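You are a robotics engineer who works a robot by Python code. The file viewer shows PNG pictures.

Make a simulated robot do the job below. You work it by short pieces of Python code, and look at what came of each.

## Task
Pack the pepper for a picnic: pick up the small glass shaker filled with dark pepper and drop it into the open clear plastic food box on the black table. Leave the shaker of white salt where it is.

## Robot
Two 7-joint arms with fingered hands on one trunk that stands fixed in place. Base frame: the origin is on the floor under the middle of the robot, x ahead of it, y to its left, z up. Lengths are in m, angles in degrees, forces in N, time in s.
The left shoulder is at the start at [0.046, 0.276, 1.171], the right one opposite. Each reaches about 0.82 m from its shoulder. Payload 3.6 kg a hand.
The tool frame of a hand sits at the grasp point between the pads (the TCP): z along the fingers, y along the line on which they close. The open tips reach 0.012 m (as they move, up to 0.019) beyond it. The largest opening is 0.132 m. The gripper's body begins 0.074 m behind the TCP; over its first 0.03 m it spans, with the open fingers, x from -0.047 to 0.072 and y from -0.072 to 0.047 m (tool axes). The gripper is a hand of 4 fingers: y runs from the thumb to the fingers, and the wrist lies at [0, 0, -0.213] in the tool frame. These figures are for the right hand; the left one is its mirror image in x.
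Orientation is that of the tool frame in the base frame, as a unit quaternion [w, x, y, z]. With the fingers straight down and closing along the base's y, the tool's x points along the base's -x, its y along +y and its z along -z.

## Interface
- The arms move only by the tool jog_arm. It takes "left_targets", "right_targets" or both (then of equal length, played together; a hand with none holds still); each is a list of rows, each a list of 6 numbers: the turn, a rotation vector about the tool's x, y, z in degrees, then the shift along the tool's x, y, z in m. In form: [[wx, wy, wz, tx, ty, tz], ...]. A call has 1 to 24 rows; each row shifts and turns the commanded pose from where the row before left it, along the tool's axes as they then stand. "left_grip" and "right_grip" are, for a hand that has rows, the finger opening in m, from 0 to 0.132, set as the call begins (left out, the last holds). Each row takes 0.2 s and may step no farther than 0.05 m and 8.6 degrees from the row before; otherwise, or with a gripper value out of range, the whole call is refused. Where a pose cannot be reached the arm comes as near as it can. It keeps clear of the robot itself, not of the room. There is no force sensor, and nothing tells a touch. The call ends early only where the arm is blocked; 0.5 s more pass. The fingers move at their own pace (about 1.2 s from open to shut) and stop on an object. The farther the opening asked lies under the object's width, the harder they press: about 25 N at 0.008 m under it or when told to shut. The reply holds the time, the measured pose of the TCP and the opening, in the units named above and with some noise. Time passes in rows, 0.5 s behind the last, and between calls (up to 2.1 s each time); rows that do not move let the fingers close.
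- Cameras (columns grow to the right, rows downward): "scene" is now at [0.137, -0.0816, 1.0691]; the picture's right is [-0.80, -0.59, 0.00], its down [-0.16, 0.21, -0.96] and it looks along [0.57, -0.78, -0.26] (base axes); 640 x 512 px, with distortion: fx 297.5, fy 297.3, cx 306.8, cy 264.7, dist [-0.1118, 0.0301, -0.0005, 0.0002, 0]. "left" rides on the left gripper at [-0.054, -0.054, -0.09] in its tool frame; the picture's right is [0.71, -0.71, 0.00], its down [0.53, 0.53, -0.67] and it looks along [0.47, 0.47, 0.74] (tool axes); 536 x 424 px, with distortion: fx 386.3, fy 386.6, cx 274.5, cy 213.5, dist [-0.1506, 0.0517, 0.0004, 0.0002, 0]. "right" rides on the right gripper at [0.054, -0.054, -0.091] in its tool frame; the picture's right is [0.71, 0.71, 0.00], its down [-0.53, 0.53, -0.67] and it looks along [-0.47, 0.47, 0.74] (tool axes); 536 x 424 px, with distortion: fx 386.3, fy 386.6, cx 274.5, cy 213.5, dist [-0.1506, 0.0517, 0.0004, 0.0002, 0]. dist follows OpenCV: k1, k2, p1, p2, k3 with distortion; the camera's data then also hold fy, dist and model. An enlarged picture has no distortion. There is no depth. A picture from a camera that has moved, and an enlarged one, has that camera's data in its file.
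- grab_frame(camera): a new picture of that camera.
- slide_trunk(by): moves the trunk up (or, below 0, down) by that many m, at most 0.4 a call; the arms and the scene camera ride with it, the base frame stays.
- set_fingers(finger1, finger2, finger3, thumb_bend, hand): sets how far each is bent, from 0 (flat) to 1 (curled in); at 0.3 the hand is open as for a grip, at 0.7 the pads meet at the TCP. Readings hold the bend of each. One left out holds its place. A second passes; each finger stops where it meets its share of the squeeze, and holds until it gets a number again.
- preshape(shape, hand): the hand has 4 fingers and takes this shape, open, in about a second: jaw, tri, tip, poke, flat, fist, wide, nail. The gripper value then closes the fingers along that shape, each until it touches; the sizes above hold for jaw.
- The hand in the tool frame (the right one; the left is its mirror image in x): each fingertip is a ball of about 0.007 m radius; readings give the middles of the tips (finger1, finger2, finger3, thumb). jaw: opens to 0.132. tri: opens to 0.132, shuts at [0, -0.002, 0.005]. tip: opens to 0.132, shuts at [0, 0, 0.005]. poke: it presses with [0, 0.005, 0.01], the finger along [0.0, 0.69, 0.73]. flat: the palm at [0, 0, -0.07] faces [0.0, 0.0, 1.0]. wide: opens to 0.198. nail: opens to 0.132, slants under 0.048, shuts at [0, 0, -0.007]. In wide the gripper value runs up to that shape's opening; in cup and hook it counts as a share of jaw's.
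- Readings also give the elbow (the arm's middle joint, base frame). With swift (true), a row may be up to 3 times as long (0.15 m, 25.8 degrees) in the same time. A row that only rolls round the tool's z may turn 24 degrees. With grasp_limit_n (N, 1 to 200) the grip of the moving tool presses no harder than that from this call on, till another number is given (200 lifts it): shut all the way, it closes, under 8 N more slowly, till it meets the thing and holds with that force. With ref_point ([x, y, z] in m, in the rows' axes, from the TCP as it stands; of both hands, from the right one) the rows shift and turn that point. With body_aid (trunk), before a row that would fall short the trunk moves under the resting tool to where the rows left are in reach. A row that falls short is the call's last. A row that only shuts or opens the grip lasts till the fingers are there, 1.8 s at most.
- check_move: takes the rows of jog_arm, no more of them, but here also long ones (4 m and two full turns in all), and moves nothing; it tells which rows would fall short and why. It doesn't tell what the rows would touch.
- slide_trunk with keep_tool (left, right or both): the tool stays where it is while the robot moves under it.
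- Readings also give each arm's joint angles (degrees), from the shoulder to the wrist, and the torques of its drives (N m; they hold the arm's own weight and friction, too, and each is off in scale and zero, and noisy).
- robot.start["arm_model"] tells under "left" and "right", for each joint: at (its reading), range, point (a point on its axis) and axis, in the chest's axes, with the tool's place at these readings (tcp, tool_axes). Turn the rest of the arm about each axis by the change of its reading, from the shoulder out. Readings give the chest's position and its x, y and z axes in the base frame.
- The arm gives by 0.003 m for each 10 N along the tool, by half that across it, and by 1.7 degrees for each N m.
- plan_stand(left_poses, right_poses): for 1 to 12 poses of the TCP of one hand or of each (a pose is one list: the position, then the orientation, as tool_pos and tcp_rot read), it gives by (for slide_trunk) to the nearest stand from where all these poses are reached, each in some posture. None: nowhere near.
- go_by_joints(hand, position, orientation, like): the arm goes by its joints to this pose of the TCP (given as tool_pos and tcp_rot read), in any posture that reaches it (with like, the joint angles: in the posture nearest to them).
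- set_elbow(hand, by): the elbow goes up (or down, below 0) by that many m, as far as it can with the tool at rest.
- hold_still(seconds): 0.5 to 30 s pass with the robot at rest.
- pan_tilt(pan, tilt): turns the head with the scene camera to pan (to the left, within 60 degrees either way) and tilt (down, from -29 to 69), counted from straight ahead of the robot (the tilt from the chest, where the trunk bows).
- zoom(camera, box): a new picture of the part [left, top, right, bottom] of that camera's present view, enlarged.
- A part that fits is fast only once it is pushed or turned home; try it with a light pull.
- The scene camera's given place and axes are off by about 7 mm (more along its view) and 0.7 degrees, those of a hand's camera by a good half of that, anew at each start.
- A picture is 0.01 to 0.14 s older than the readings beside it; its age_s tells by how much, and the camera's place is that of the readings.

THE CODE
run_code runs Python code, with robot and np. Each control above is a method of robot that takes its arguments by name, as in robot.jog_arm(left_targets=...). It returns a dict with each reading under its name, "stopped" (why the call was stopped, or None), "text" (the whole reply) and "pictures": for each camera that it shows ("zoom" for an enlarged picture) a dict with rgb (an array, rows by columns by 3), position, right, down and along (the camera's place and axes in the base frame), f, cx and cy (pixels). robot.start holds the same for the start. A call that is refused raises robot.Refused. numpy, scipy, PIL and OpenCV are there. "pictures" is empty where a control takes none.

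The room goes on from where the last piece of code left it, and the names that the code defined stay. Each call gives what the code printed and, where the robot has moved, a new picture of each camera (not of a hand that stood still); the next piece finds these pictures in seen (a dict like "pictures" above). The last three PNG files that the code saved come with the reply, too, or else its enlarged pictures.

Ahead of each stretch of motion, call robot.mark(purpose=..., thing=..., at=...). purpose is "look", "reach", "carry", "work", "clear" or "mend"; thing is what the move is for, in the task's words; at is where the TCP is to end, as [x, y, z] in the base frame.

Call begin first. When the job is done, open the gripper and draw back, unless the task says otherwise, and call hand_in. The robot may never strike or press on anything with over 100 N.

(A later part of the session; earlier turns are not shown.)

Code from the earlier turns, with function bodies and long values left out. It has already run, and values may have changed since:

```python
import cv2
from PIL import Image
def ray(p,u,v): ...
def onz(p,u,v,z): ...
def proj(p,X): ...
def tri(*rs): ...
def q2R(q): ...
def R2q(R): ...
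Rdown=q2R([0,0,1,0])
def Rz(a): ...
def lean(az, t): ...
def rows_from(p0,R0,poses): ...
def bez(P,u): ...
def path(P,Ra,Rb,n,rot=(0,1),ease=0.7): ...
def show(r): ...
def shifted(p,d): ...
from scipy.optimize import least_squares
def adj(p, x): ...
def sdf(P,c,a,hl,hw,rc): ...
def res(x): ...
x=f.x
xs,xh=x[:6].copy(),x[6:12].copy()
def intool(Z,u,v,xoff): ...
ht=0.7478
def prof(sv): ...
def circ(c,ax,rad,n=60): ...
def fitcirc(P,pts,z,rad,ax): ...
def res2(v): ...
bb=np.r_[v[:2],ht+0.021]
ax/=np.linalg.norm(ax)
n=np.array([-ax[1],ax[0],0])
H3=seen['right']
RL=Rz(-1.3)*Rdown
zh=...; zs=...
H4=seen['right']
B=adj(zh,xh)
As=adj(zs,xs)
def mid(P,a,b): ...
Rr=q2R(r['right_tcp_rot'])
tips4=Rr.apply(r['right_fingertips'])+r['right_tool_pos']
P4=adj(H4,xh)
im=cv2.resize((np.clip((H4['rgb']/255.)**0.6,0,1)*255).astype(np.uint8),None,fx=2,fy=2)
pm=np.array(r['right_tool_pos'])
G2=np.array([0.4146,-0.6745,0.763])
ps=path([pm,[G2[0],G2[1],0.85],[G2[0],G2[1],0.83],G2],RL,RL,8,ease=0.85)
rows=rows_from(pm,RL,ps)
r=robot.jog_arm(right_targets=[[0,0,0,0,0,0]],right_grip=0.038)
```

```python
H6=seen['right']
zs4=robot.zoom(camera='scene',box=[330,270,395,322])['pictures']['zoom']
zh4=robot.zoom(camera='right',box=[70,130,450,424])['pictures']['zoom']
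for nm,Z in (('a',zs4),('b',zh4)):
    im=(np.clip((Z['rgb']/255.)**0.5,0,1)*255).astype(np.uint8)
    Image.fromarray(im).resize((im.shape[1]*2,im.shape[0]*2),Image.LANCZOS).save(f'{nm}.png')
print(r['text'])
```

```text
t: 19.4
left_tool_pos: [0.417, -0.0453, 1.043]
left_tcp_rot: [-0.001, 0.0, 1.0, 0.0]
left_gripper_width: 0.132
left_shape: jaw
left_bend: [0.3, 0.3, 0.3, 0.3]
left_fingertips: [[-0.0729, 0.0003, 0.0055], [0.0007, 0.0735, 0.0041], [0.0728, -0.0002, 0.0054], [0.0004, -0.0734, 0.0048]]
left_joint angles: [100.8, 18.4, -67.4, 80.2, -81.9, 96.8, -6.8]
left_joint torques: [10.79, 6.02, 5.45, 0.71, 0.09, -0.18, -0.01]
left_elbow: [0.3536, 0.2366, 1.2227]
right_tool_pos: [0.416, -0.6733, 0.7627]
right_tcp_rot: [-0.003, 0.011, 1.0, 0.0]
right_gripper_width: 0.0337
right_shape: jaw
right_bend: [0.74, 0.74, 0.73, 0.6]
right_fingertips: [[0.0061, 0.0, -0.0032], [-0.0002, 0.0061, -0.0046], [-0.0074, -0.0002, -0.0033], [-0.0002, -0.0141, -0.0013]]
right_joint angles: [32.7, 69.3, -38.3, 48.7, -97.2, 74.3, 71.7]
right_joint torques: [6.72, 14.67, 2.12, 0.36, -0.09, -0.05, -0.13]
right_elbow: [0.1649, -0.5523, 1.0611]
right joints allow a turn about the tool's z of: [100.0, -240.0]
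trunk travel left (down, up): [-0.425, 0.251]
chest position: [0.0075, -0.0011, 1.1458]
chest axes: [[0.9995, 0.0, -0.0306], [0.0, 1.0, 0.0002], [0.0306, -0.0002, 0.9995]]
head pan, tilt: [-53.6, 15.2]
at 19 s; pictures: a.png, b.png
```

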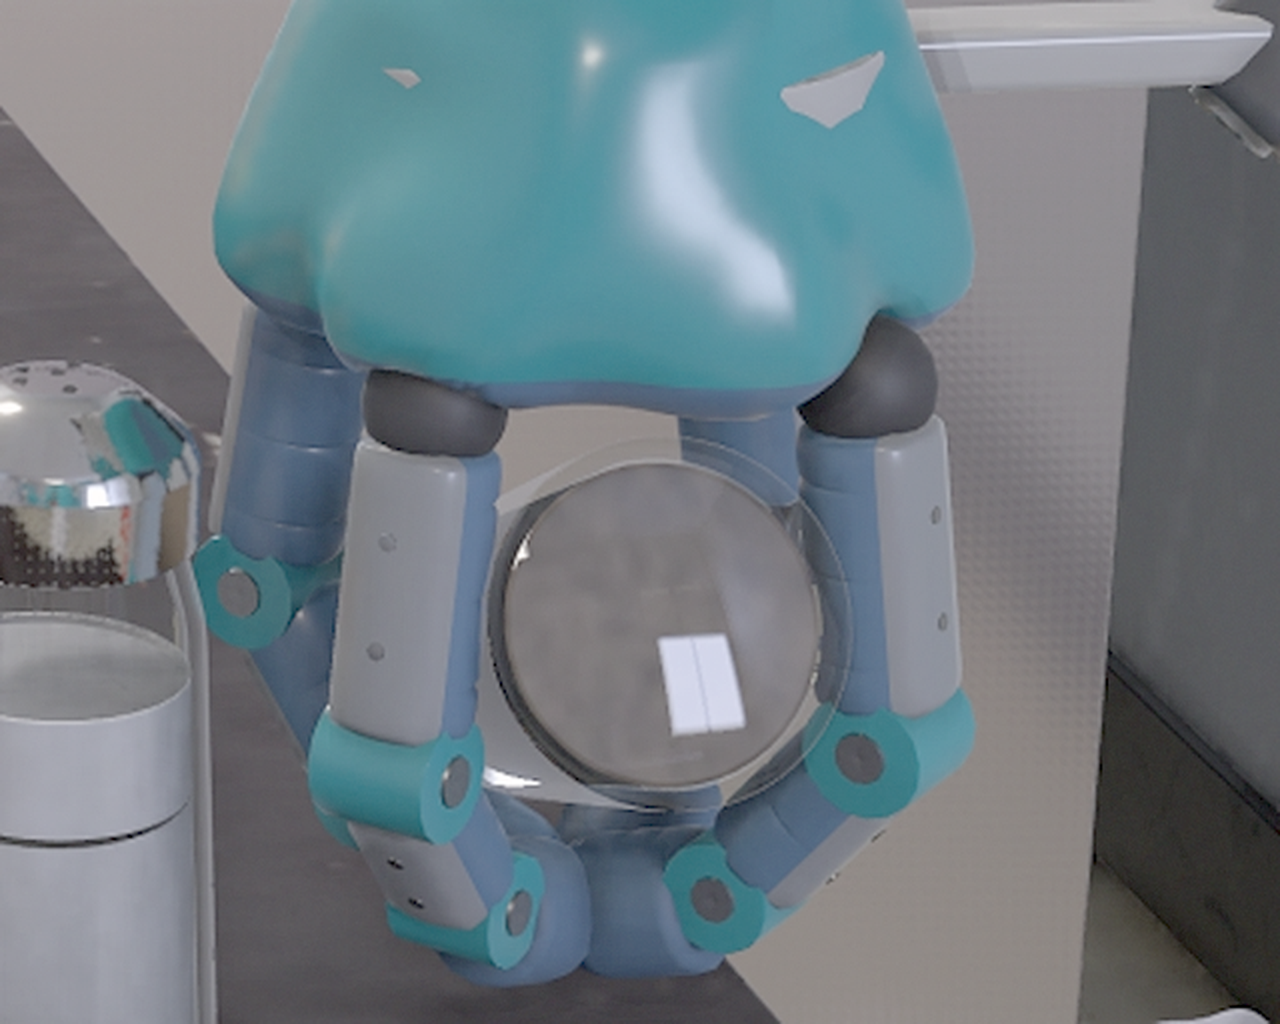

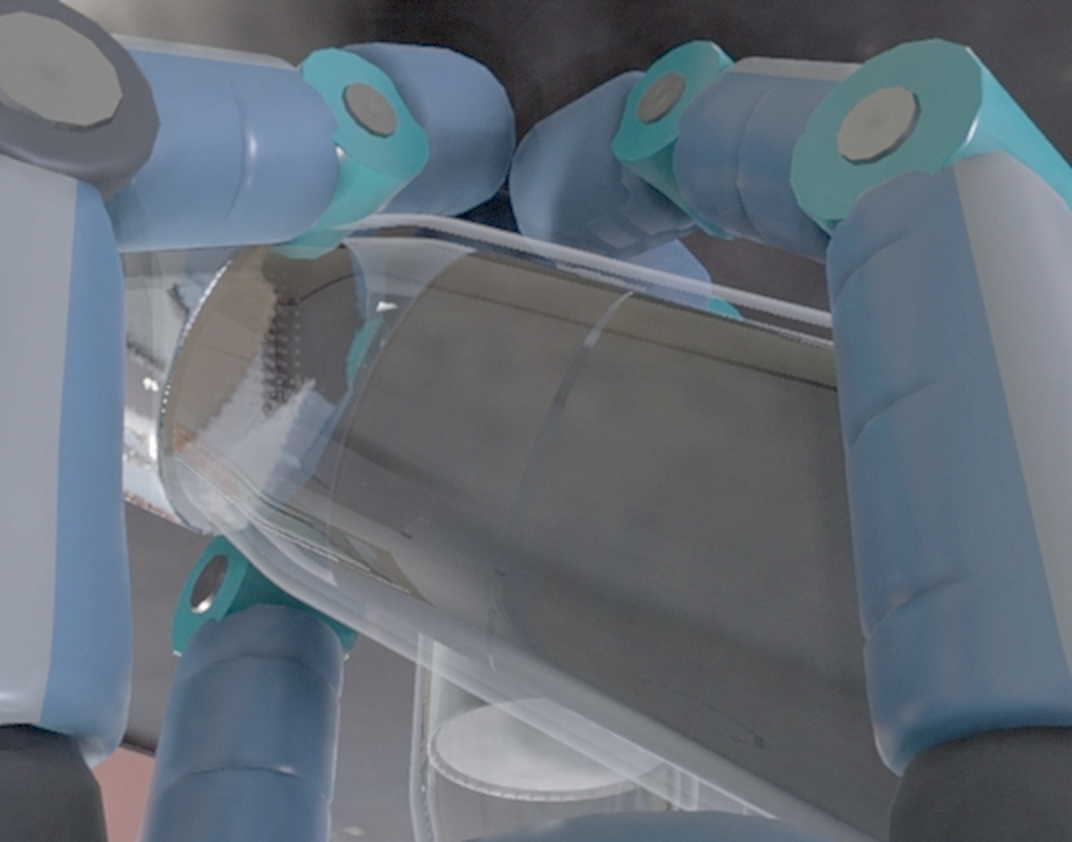

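```python
pg=np.array(r['right_tool_pos']);Rg=q2R(r['right_tcp_rot'])
xh2=xh+np.array([0.002,-0.001,0,0,0,0])
A4=adj(zs4,xs);B4=adj(zh4,xh2)
bp=np.array([(668,437),(790,480),(853,620),(800,755),(668,810),(560,780),(488,640)])/2
lp=np.array([(630,292),(590,340),(555,405),(520,490),(497,590),(492,660)])/2
cp_=np.array([(243,252),(200,305),(170,380),(162,440),(175,500)])/2
def res3(v):
    b=v[:3];a=np.array([np.cos(v[3])*np.cos(v[4]),np.sin(v[3])*np.cos(v[4]),np.sin(v[4])]);e=[]
    for P,pts,sv,rad,w in ((A4,bp,0.002,0.021,1),(B4,lp,0.0385,0.0172,.5),(B4,cp_,0.069,0.0165,.5)):
        uv=proj(P,circ(b+sv*a,a,rad,1500));e+=[w*np.min(np.linalg.norm(uv-p,axis=1)) for p in pts]
    for (u,w_),sv in (((600,265),0.042),((820,315),0.022),((400,645),0.047),((700,775),0.022)):
        o,d=ray(B4,u/2,w_/2);nn=np.cross(d,a);nn/=np.linalg.norm(nn);e.append((abs((b-o)@nn)-prof(sv))*2000)
    return e
f3=least_squares(res3,[0.39,-0.645,0.812,-0.8,-0.35],x_scale=[.01,.01,.01,.1,.1],diff_step=5e-4);v=f3.x
print(v[:3],np.degrees(v[3:]),np.round(f3.fun,1))
a6=np.array([np.cos(v[3])*np.cos(v[4]),np.sin(v[3])*np.cos(v[4]),np.sin(v[4])])
ah=np.array([np.cos(np.radians(-46.3)),np.sin(np.radians(-46.3)),0])
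for sv in (0,0.038,0.069,0.089):
    P=v[:3]+sv*a6-pg;print(sv,'along',P@ah,'side',P@n,'up',P[2])
```

```text
[ 0.3884 -0.644   0.8178] [-47.2062 -24.0195] [ 0.7  2.8  1.1  1.7  1.5  3.   0.6  0.7  0.3  0.2  0.8  0.   0.2  0.5
  0.9  0.8  0.3  0.7 -2.3 -1.4 -1.  -4.4]
0 along -0.04025259093500429 side 0.0002236686014401079 up 0.055086321226449075
0.038 along -0.005547461672037671 side -0.0002957332961091611 up 0.039618526227738315
0.069 along 0.022764617463540436 side -0.0007194558967415155 up 0.0270000618866848
0.089 along 0.04103047497036494 side -0.0009928253165042812 up 0.018859117150521354
at 19 s; pictures: none, as the robot has not moved
```

```python
c0=x[14:16];al=x[16];u_=np.array([np.cos(al),np.sin(al)]);w_=np.array([-np.sin(al),np.cos(al)])
P3=adj(H3,xh2)
for nm,z,pts in (('outer L',0.8075,[(171,2),(186,90),(200,165)]),('outer R',0.8075,[(421,2),(402,90),(384,168)]),('bottom',0.750,[(232,2),(243,110),(365,2),(350,118),(295,134)])):
    print(nm,[((onz(P3,*p,z)[:2]-c0)@u_,(onz(P3,*p,z)[:2]-c0)@w_) for p in pts])
def rr(hl,hw,rc,z):
    o=[]
    for k,(sx,sy) in enumerate(((1,1),(-1,1),(-1,-1),(1,-1))):
        for t in np.linspace(k*np.pi/2,(k+1)*np.pi/2,8): o.append(np.r_[c0+u_*(sx*(hl-rc)+rc*np.cos(t))+w_*(sy*(hw-rc)+rc*np.sin(t)),z])
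    o=np.array(o+[o[0]]);return np.concatenate([np.linspace(a,b,8) for a,b in zip(o[:-1],o[1:])])
for nm,Pp,Ph in (('a',P3,H3),('b',adj(H4,xh2),H4)):
    im=cv2.resize((np.clip((Ph['rgb']/255.)**0.6,0,1)*255).astype(np.uint8),None,fx=2,fy=2,interpolation=cv2.INTER_CUBIC)
    for pts in (rr(0.0815,0.0454,0.0245,0.8075),rr(0.0697,0.0345,0.02,0.748)):
        cv2.polylines(im,[(proj(Pp,pts)*2).astype(np.int32)],True,(255,0,0),1)
    Image.fromarray(im).save(nm+'.png')
```

```text
outer L [(np.float64(-0.03408694139587599), np.float64(-0.04270876597879463)), (np.float64(0.003932069721869047), np.float64(-0.042838449785227044)), (np.float64(0.048080178806241256), np.float64(-0.04272691729707077))]
outer R [(np.float64(-0.03838746259496808), np.float64(0.04757575282104194)), (np.float64(-0.003019246765661821), np.float64(0.04857194029710339)), (np.float64(0.03998290917592243), np.float64(0.049741299410328864))]
bottom [(np.float64(-0.01392054656796033), np.float64(-0.03260344336008145)), (np.float64(0.052168181163939335), np.float64(-0.030571304337029467)), (np.float64(-0.01722834197506875), np.float64(0.03415157021708879)), (np.float64(0.05235094390086412), np.float64(0.03575535290958998)), (np.float64(0.06791886911190324), np.float64(0.002511428309275442))]
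at 19 s; pictures: a.png, b.png
```

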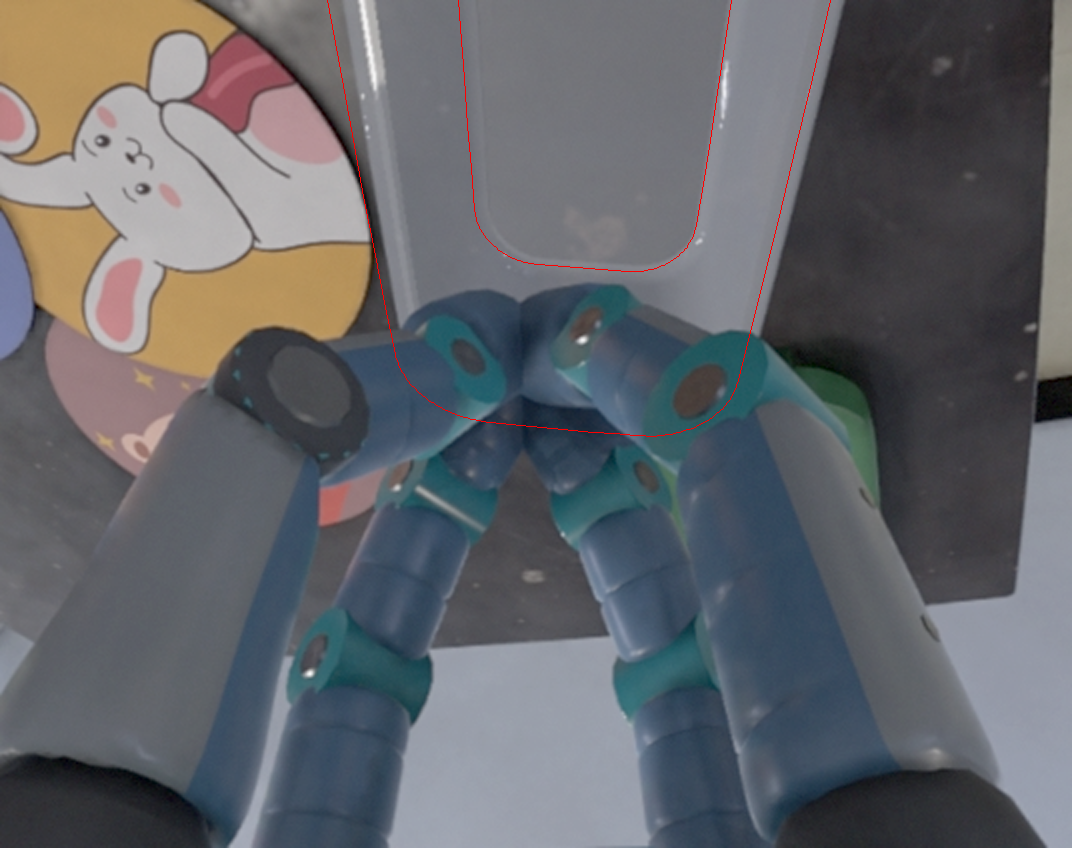

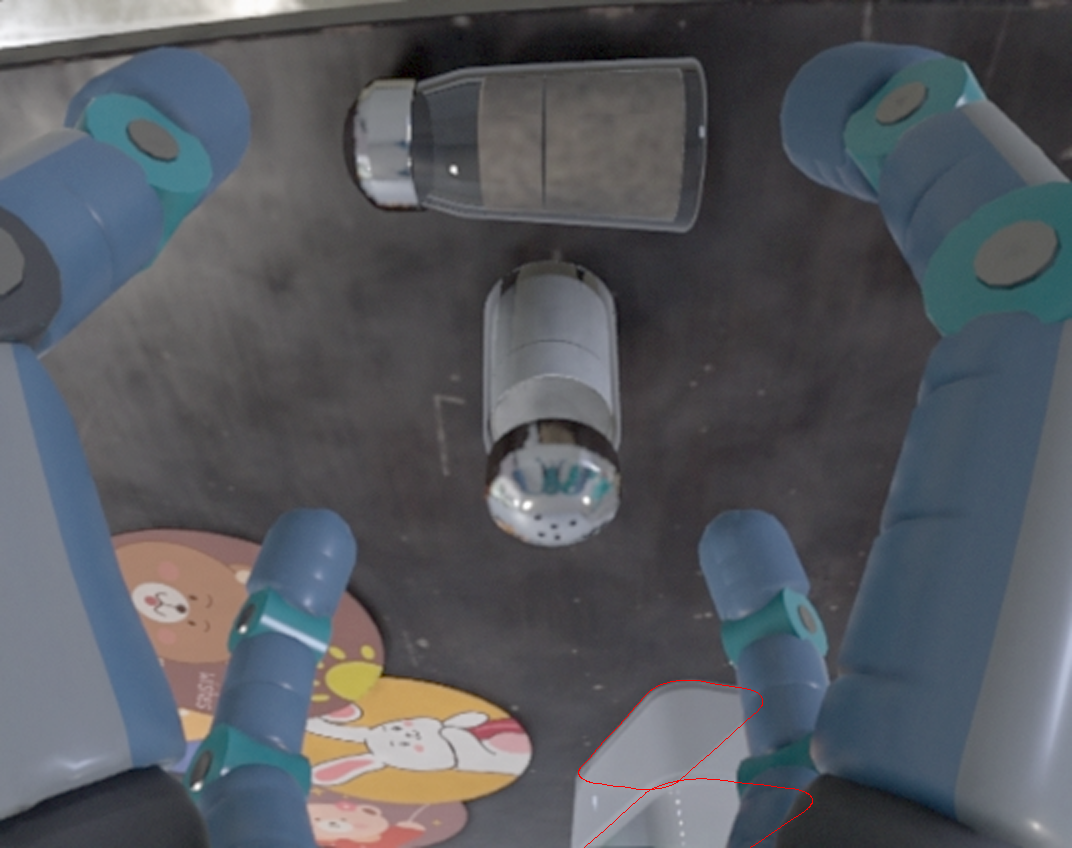

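```python
RD=lean(25,6)*Rz(70.0)*Rdown
cb=c0+0.002*w_-0.004*u_
DP=np.array([cb[0],cb[1],0.807])
ps=path([pg,pg+[0,0,0.17],pg+[0.0,0.0,0.19],DP+[-0.02,-0.03,0.12],DP+[0,0,0.11],DP],RL,RD,24,rot=(0.2,0.9),ease=0.85)
rows=rows_from(pg,RL,ps)
print(np.array([p for p,_ in ps]));print(np.linalg.norm(np.array(rows)[:,:3],axis=1).max())
c=robot.check_move(right_targets=rows);print(c['text'])
if 'every row' in c['text']:
    robot.mark(purpose='carry',thing='pepper shaker',at=[float(v) for v in DP])
    r=robot.jog_arm(right_targets=rows);show(r)
    zs5=robot.zoom(camera='scene',box=[125,260,265,372])['pictures']['zoom']
```

```text
[[ 0.416  -0.6733  0.7685]
 [ 0.416  -0.6733  0.7786]
 [ 0.4161 -0.6732  0.7928]
 [ 0.4164 -0.6727  0.8106]
 [ 0.4175 -0.6712  0.8316]
 [ 0.4202 -0.6673  0.8549]
 [ 0.4263 -0.6585  0.8788]
 [ 0.4375 -0.6425  0.899 ]
 [ 0.4527 -0.6207  0.9126]
 [ 0.4699 -0.5961  0.9205]
 [ 0.488  -0.5702  0.9244]
 [ 0.5065 -0.5437  0.9256]
 [ 0.5249 -0.5172  0.9247]
 [ 0.5431 -0.4911  0.9218]
 [ 0.5606 -0.4659  0.9171]
 [ 0.5773 -0.442   0.9103]
 [ 0.5925 -0.4201  0.9012]
 [ 0.6057 -0.4011  0.8888]
 [ 0.6156 -0.3867  0.8726]
 [ 0.6213 -0.3784  0.8543]
 [ 0.6238 -0.3748  0.837 ]
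 [ 0.6246 -0.3736  0.8229]
 [ 0.6248 -0.3733  0.8128]
 [ 0.6248 -0.3733  0.807 ]]
6.053750807733711
every row is in reach
right fingertips at the last pose, as now bent (base frame): [[0.622, -0.379, 0.81], [0.618, -0.371, 0.811], [0.626, -0.366, 0.811], [0.637, -0.378, 0.809]]
t 24.5
stopped None
right_tool_pos [0.6239, -0.3721, 0.8077]
right_tcp_rot [0.051, -0.574, 0.817, -0.009]
right_gripper_width 0.0318
right_bend [0.62, 0.63, 0.64, 0.59]
right_fingertips [[0.0206, 0.0002, 0.0052], [-0.0003, 0.0186, 0.0046], [-0.0178, -0.0004, 0.0047], [-0.0001, -0.0238, 0.0051]]
right_joint angles [63.8, 38.8, -51.5, 40.2, -108.2, 77.5, 29.3]
right_joint torques [12.04, 7.5, 1.67, 2.33, -0.08, -0.15, -0.1]
right_elbow [0.3163, -0.4025, 1.0663]
chest position [0.0074, 0.0, 1.1458]
at 25 s; pictures: scene, right, 061_zoom.png
```

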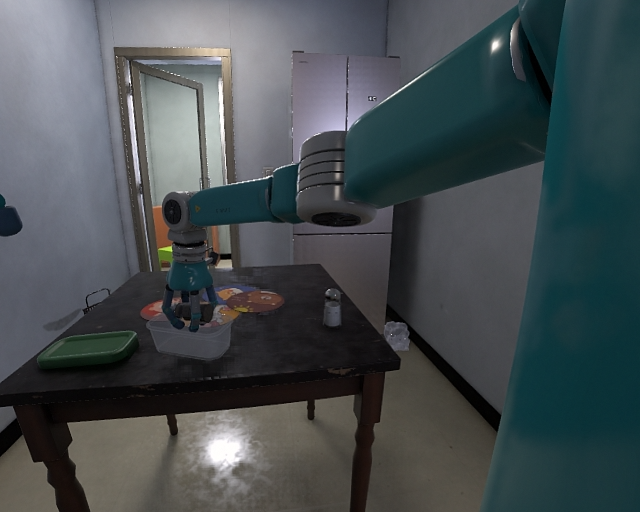

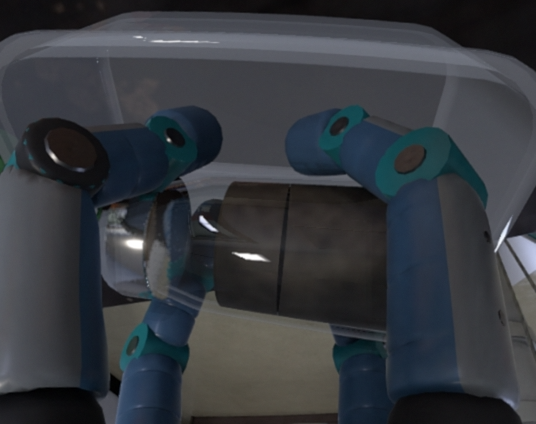

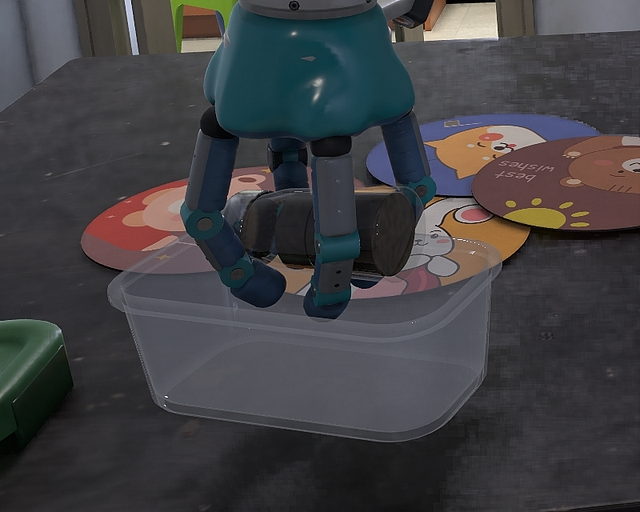

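```python
H7=seen['right'];pg=np.array(r['right_tool_pos']);Rg=q2R(r['right_tcp_rot'])
P7=adj(H7,xh2);A7=adj(zs5,xs)
def inbox(P): return np.array([(P[:2]-c0)@u_,(P[:2]-c0)@w_-0.002,P[2]])
def onmid(P,u,v):
    o,d=ray(P,u,v);w3=np.r_[w_,0];return o+d*((pg-o)@w3)/(d@w3)
print('tcp',inbox(pg))
for nm,P,uv in (('base',A7,(397,234)),('cap tip',P7,(100,248)),('line',P7,(284,250)),('line',A7,(312,228))): print(nm,inbox(onmid(P,*uv)))
im=cv2.resize((np.clip((zs5['rgb']/255.)**0.6,0,1)*255).astype(np.uint8),None,fx=2,fy=2,interpolation=cv2.INTER_CUBIC)
for pts in (rr(0.0815,0.0454,0.0245,0.8075),rr(0.0697,0.0345,0.02,0.748)):
    cv2.polylines(im,[(proj(A7,pts)*2).astype(np.int32)],True,(255,0,0),1)
Image.fromarray(im).save('a.png')
```

```text
tcp [-0.0044  0.0015  0.8077]
base [-0.0464  0.0015  0.8308]
cap tip [0.0354 0.0015 0.8326]
line [-0.0128  0.0015  0.8273]
line [-0.005   0.0015  0.8297]
at 25 s; pictures: a.png
```

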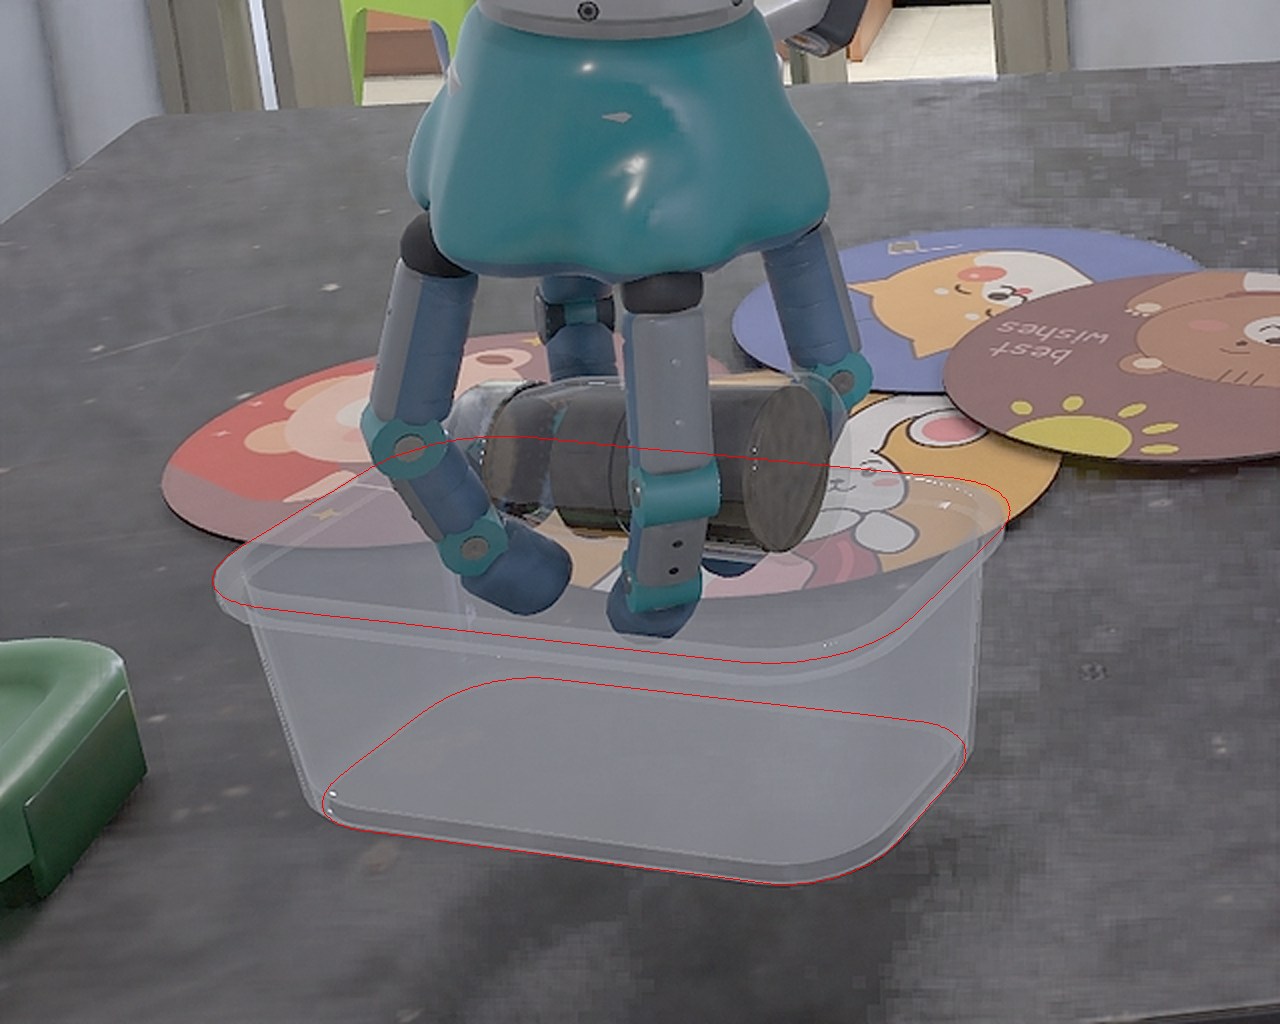

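```python
tgt=pg+np.r_[0.003*u_-0.001*w_,-0.002]
robot.mark(purpose='clear',thing='pepper shaker',at=[float(v) for v in tgt])
r=robot.jog_arm(right_targets=rows_from(pg,RD,[(tgt,RD)]),right_grip=0.05);print(r['right_gripper_width'],r['right_fingertips'],r['stopped'])
r=robot.jog_arm(right_targets=[[0,0,0,0,0,0]],right_grip=0.068);show(r)
zs6=robot.zoom(camera='scene',box=[125,260,265,372])['pictures']['zoom']
```

```text
0.0486 [[0.0321, -0.0007, 0.006], [0.0007, 0.0314, 0.004], [-0.031, 0.001, 0.0061], [0.0003, -0.0307, 0.0053]] None
t 26.2
stopped None
right_tool_pos [0.6265, -0.372, 0.8092]
right_tcp_rot [0.05, -0.574, 0.817, -0.009]
right_gripper_width 0.0673
right_bend [0.5, 0.5, 0.5, 0.5]
right_fingertips [[0.0406, 0.0001, 0.0041], [-0.0004, 0.0399, 0.0046], [-0.0397, 0.0, 0.0062], [0.0, -0.0405, 0.005]]
right_joint angles [64.8, 37.8, -51.6, 37.6, -108.2, 77.3, 28.1]
right_joint torques [9.66, 5.55, 1.08, 0.9, -0.05, 0.03, -0.09]
right_elbow [0.322, -0.3951, 1.0649]
chest position [0.0069, 0.0003, 1.1458]
at 26 s; pictures: scene, right, 065_zoom.png
```

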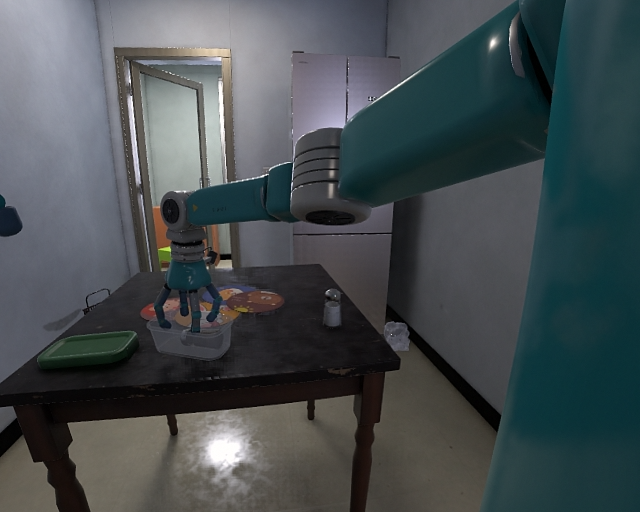

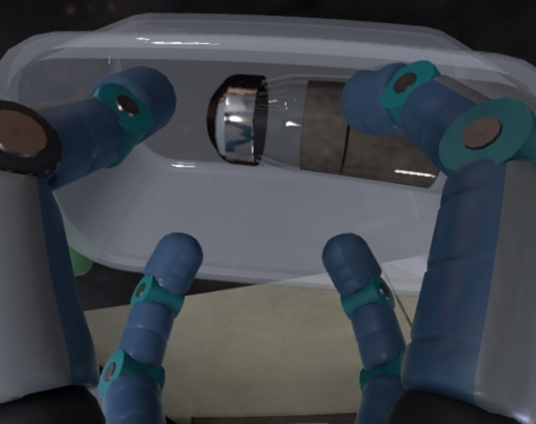

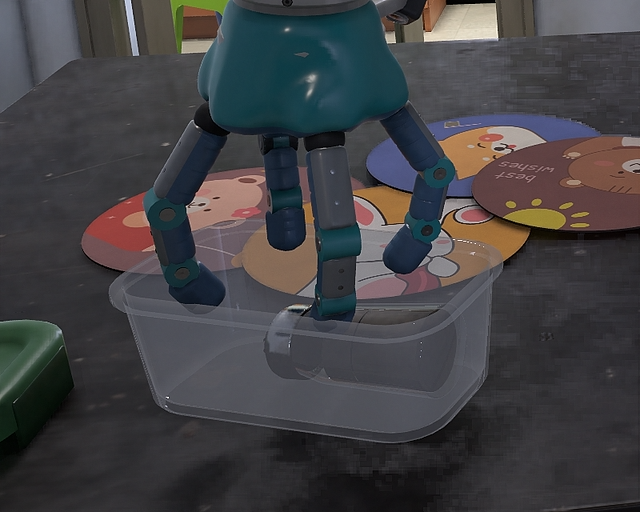

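```python
pg=np.array(r['right_tool_pos'])
END=np.array([0.55,-0.39,0.97])
robot.mark(purpose='clear',thing='pepper shaker',at=[float(v) for v in END])
p1=pg+[-0.001,0,0.035]
r=robot.jog_arm(right_targets=rows_from(pg,RD,[(pg+[0,0,0.012],RD),(p1,RD)]))
ps=path([p1,p1+[-0.005,0,0.07],END],RD,RD,6,ease=0.6)
r=robot.jog_arm(right_targets=rows_from(p1,RD,ps),right_grip=0.132);show(r)
ze=robot.zoom(camera='scene',box=[125,270,265,382])['pictures']['zoom']
zf=robot.zoom(camera='scene',box=[300,270,420,366])['pictures']['zoom']
print('salt',onz(adj(zf,xs),169,287,ht))
```

```text
t 28.8
stopped None
right_tool_pos [0.5517, -0.3892, 0.9667]
right_tcp_rot [0.051, -0.574, 0.817, -0.01]
right_gripper_width 0.1317
right_bend [0.3, 0.3, 0.3, 0.3]
right_fingertips [[0.0727, 0.0, 0.0057], [0.0, 0.0714, 0.0046], [-0.0728, 0.0, 0.0047], [0.0, -0.0731, 0.0055]]
right_joint angles [61.5, 60.5, -41.5, 78.9, -101.7, 96.9, 46.2]
right_joint torques [10.08, 7.1, 2.82, 0.8, 0.02, -0.02, -0.17]
right_elbow [0.2645, -0.501, 1.1222]
chest position [0.0066, -0.0007, 1.1488]
salt [ 0.4638 -0.6364  0.7478]
at 29 s; pictures: scene, right, 069_zoom.png, 070_zoom.png
```

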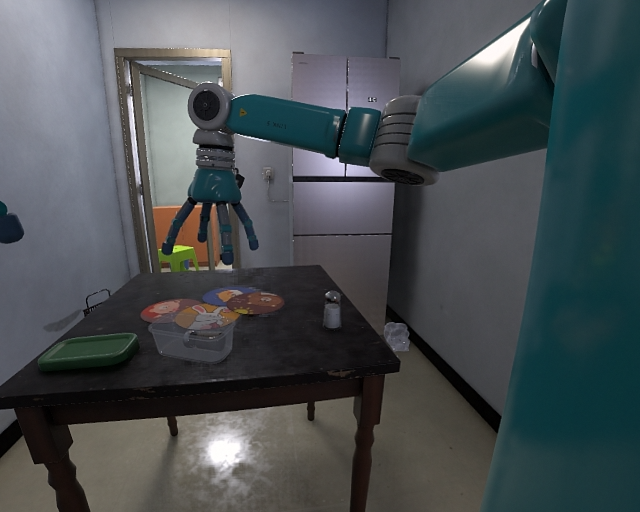

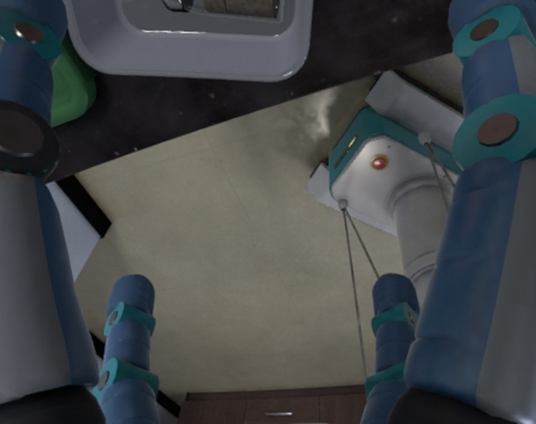

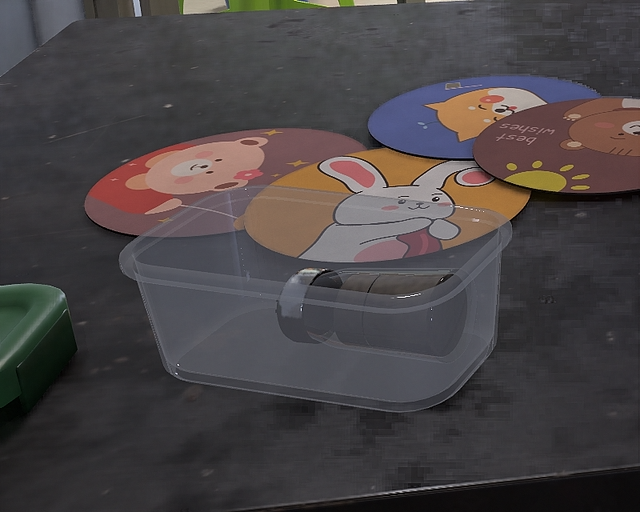

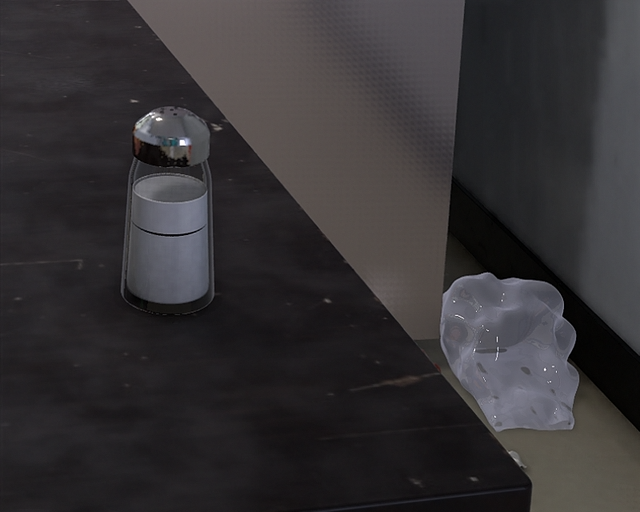

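Request:
hand_in()

```text
Handed in.
```

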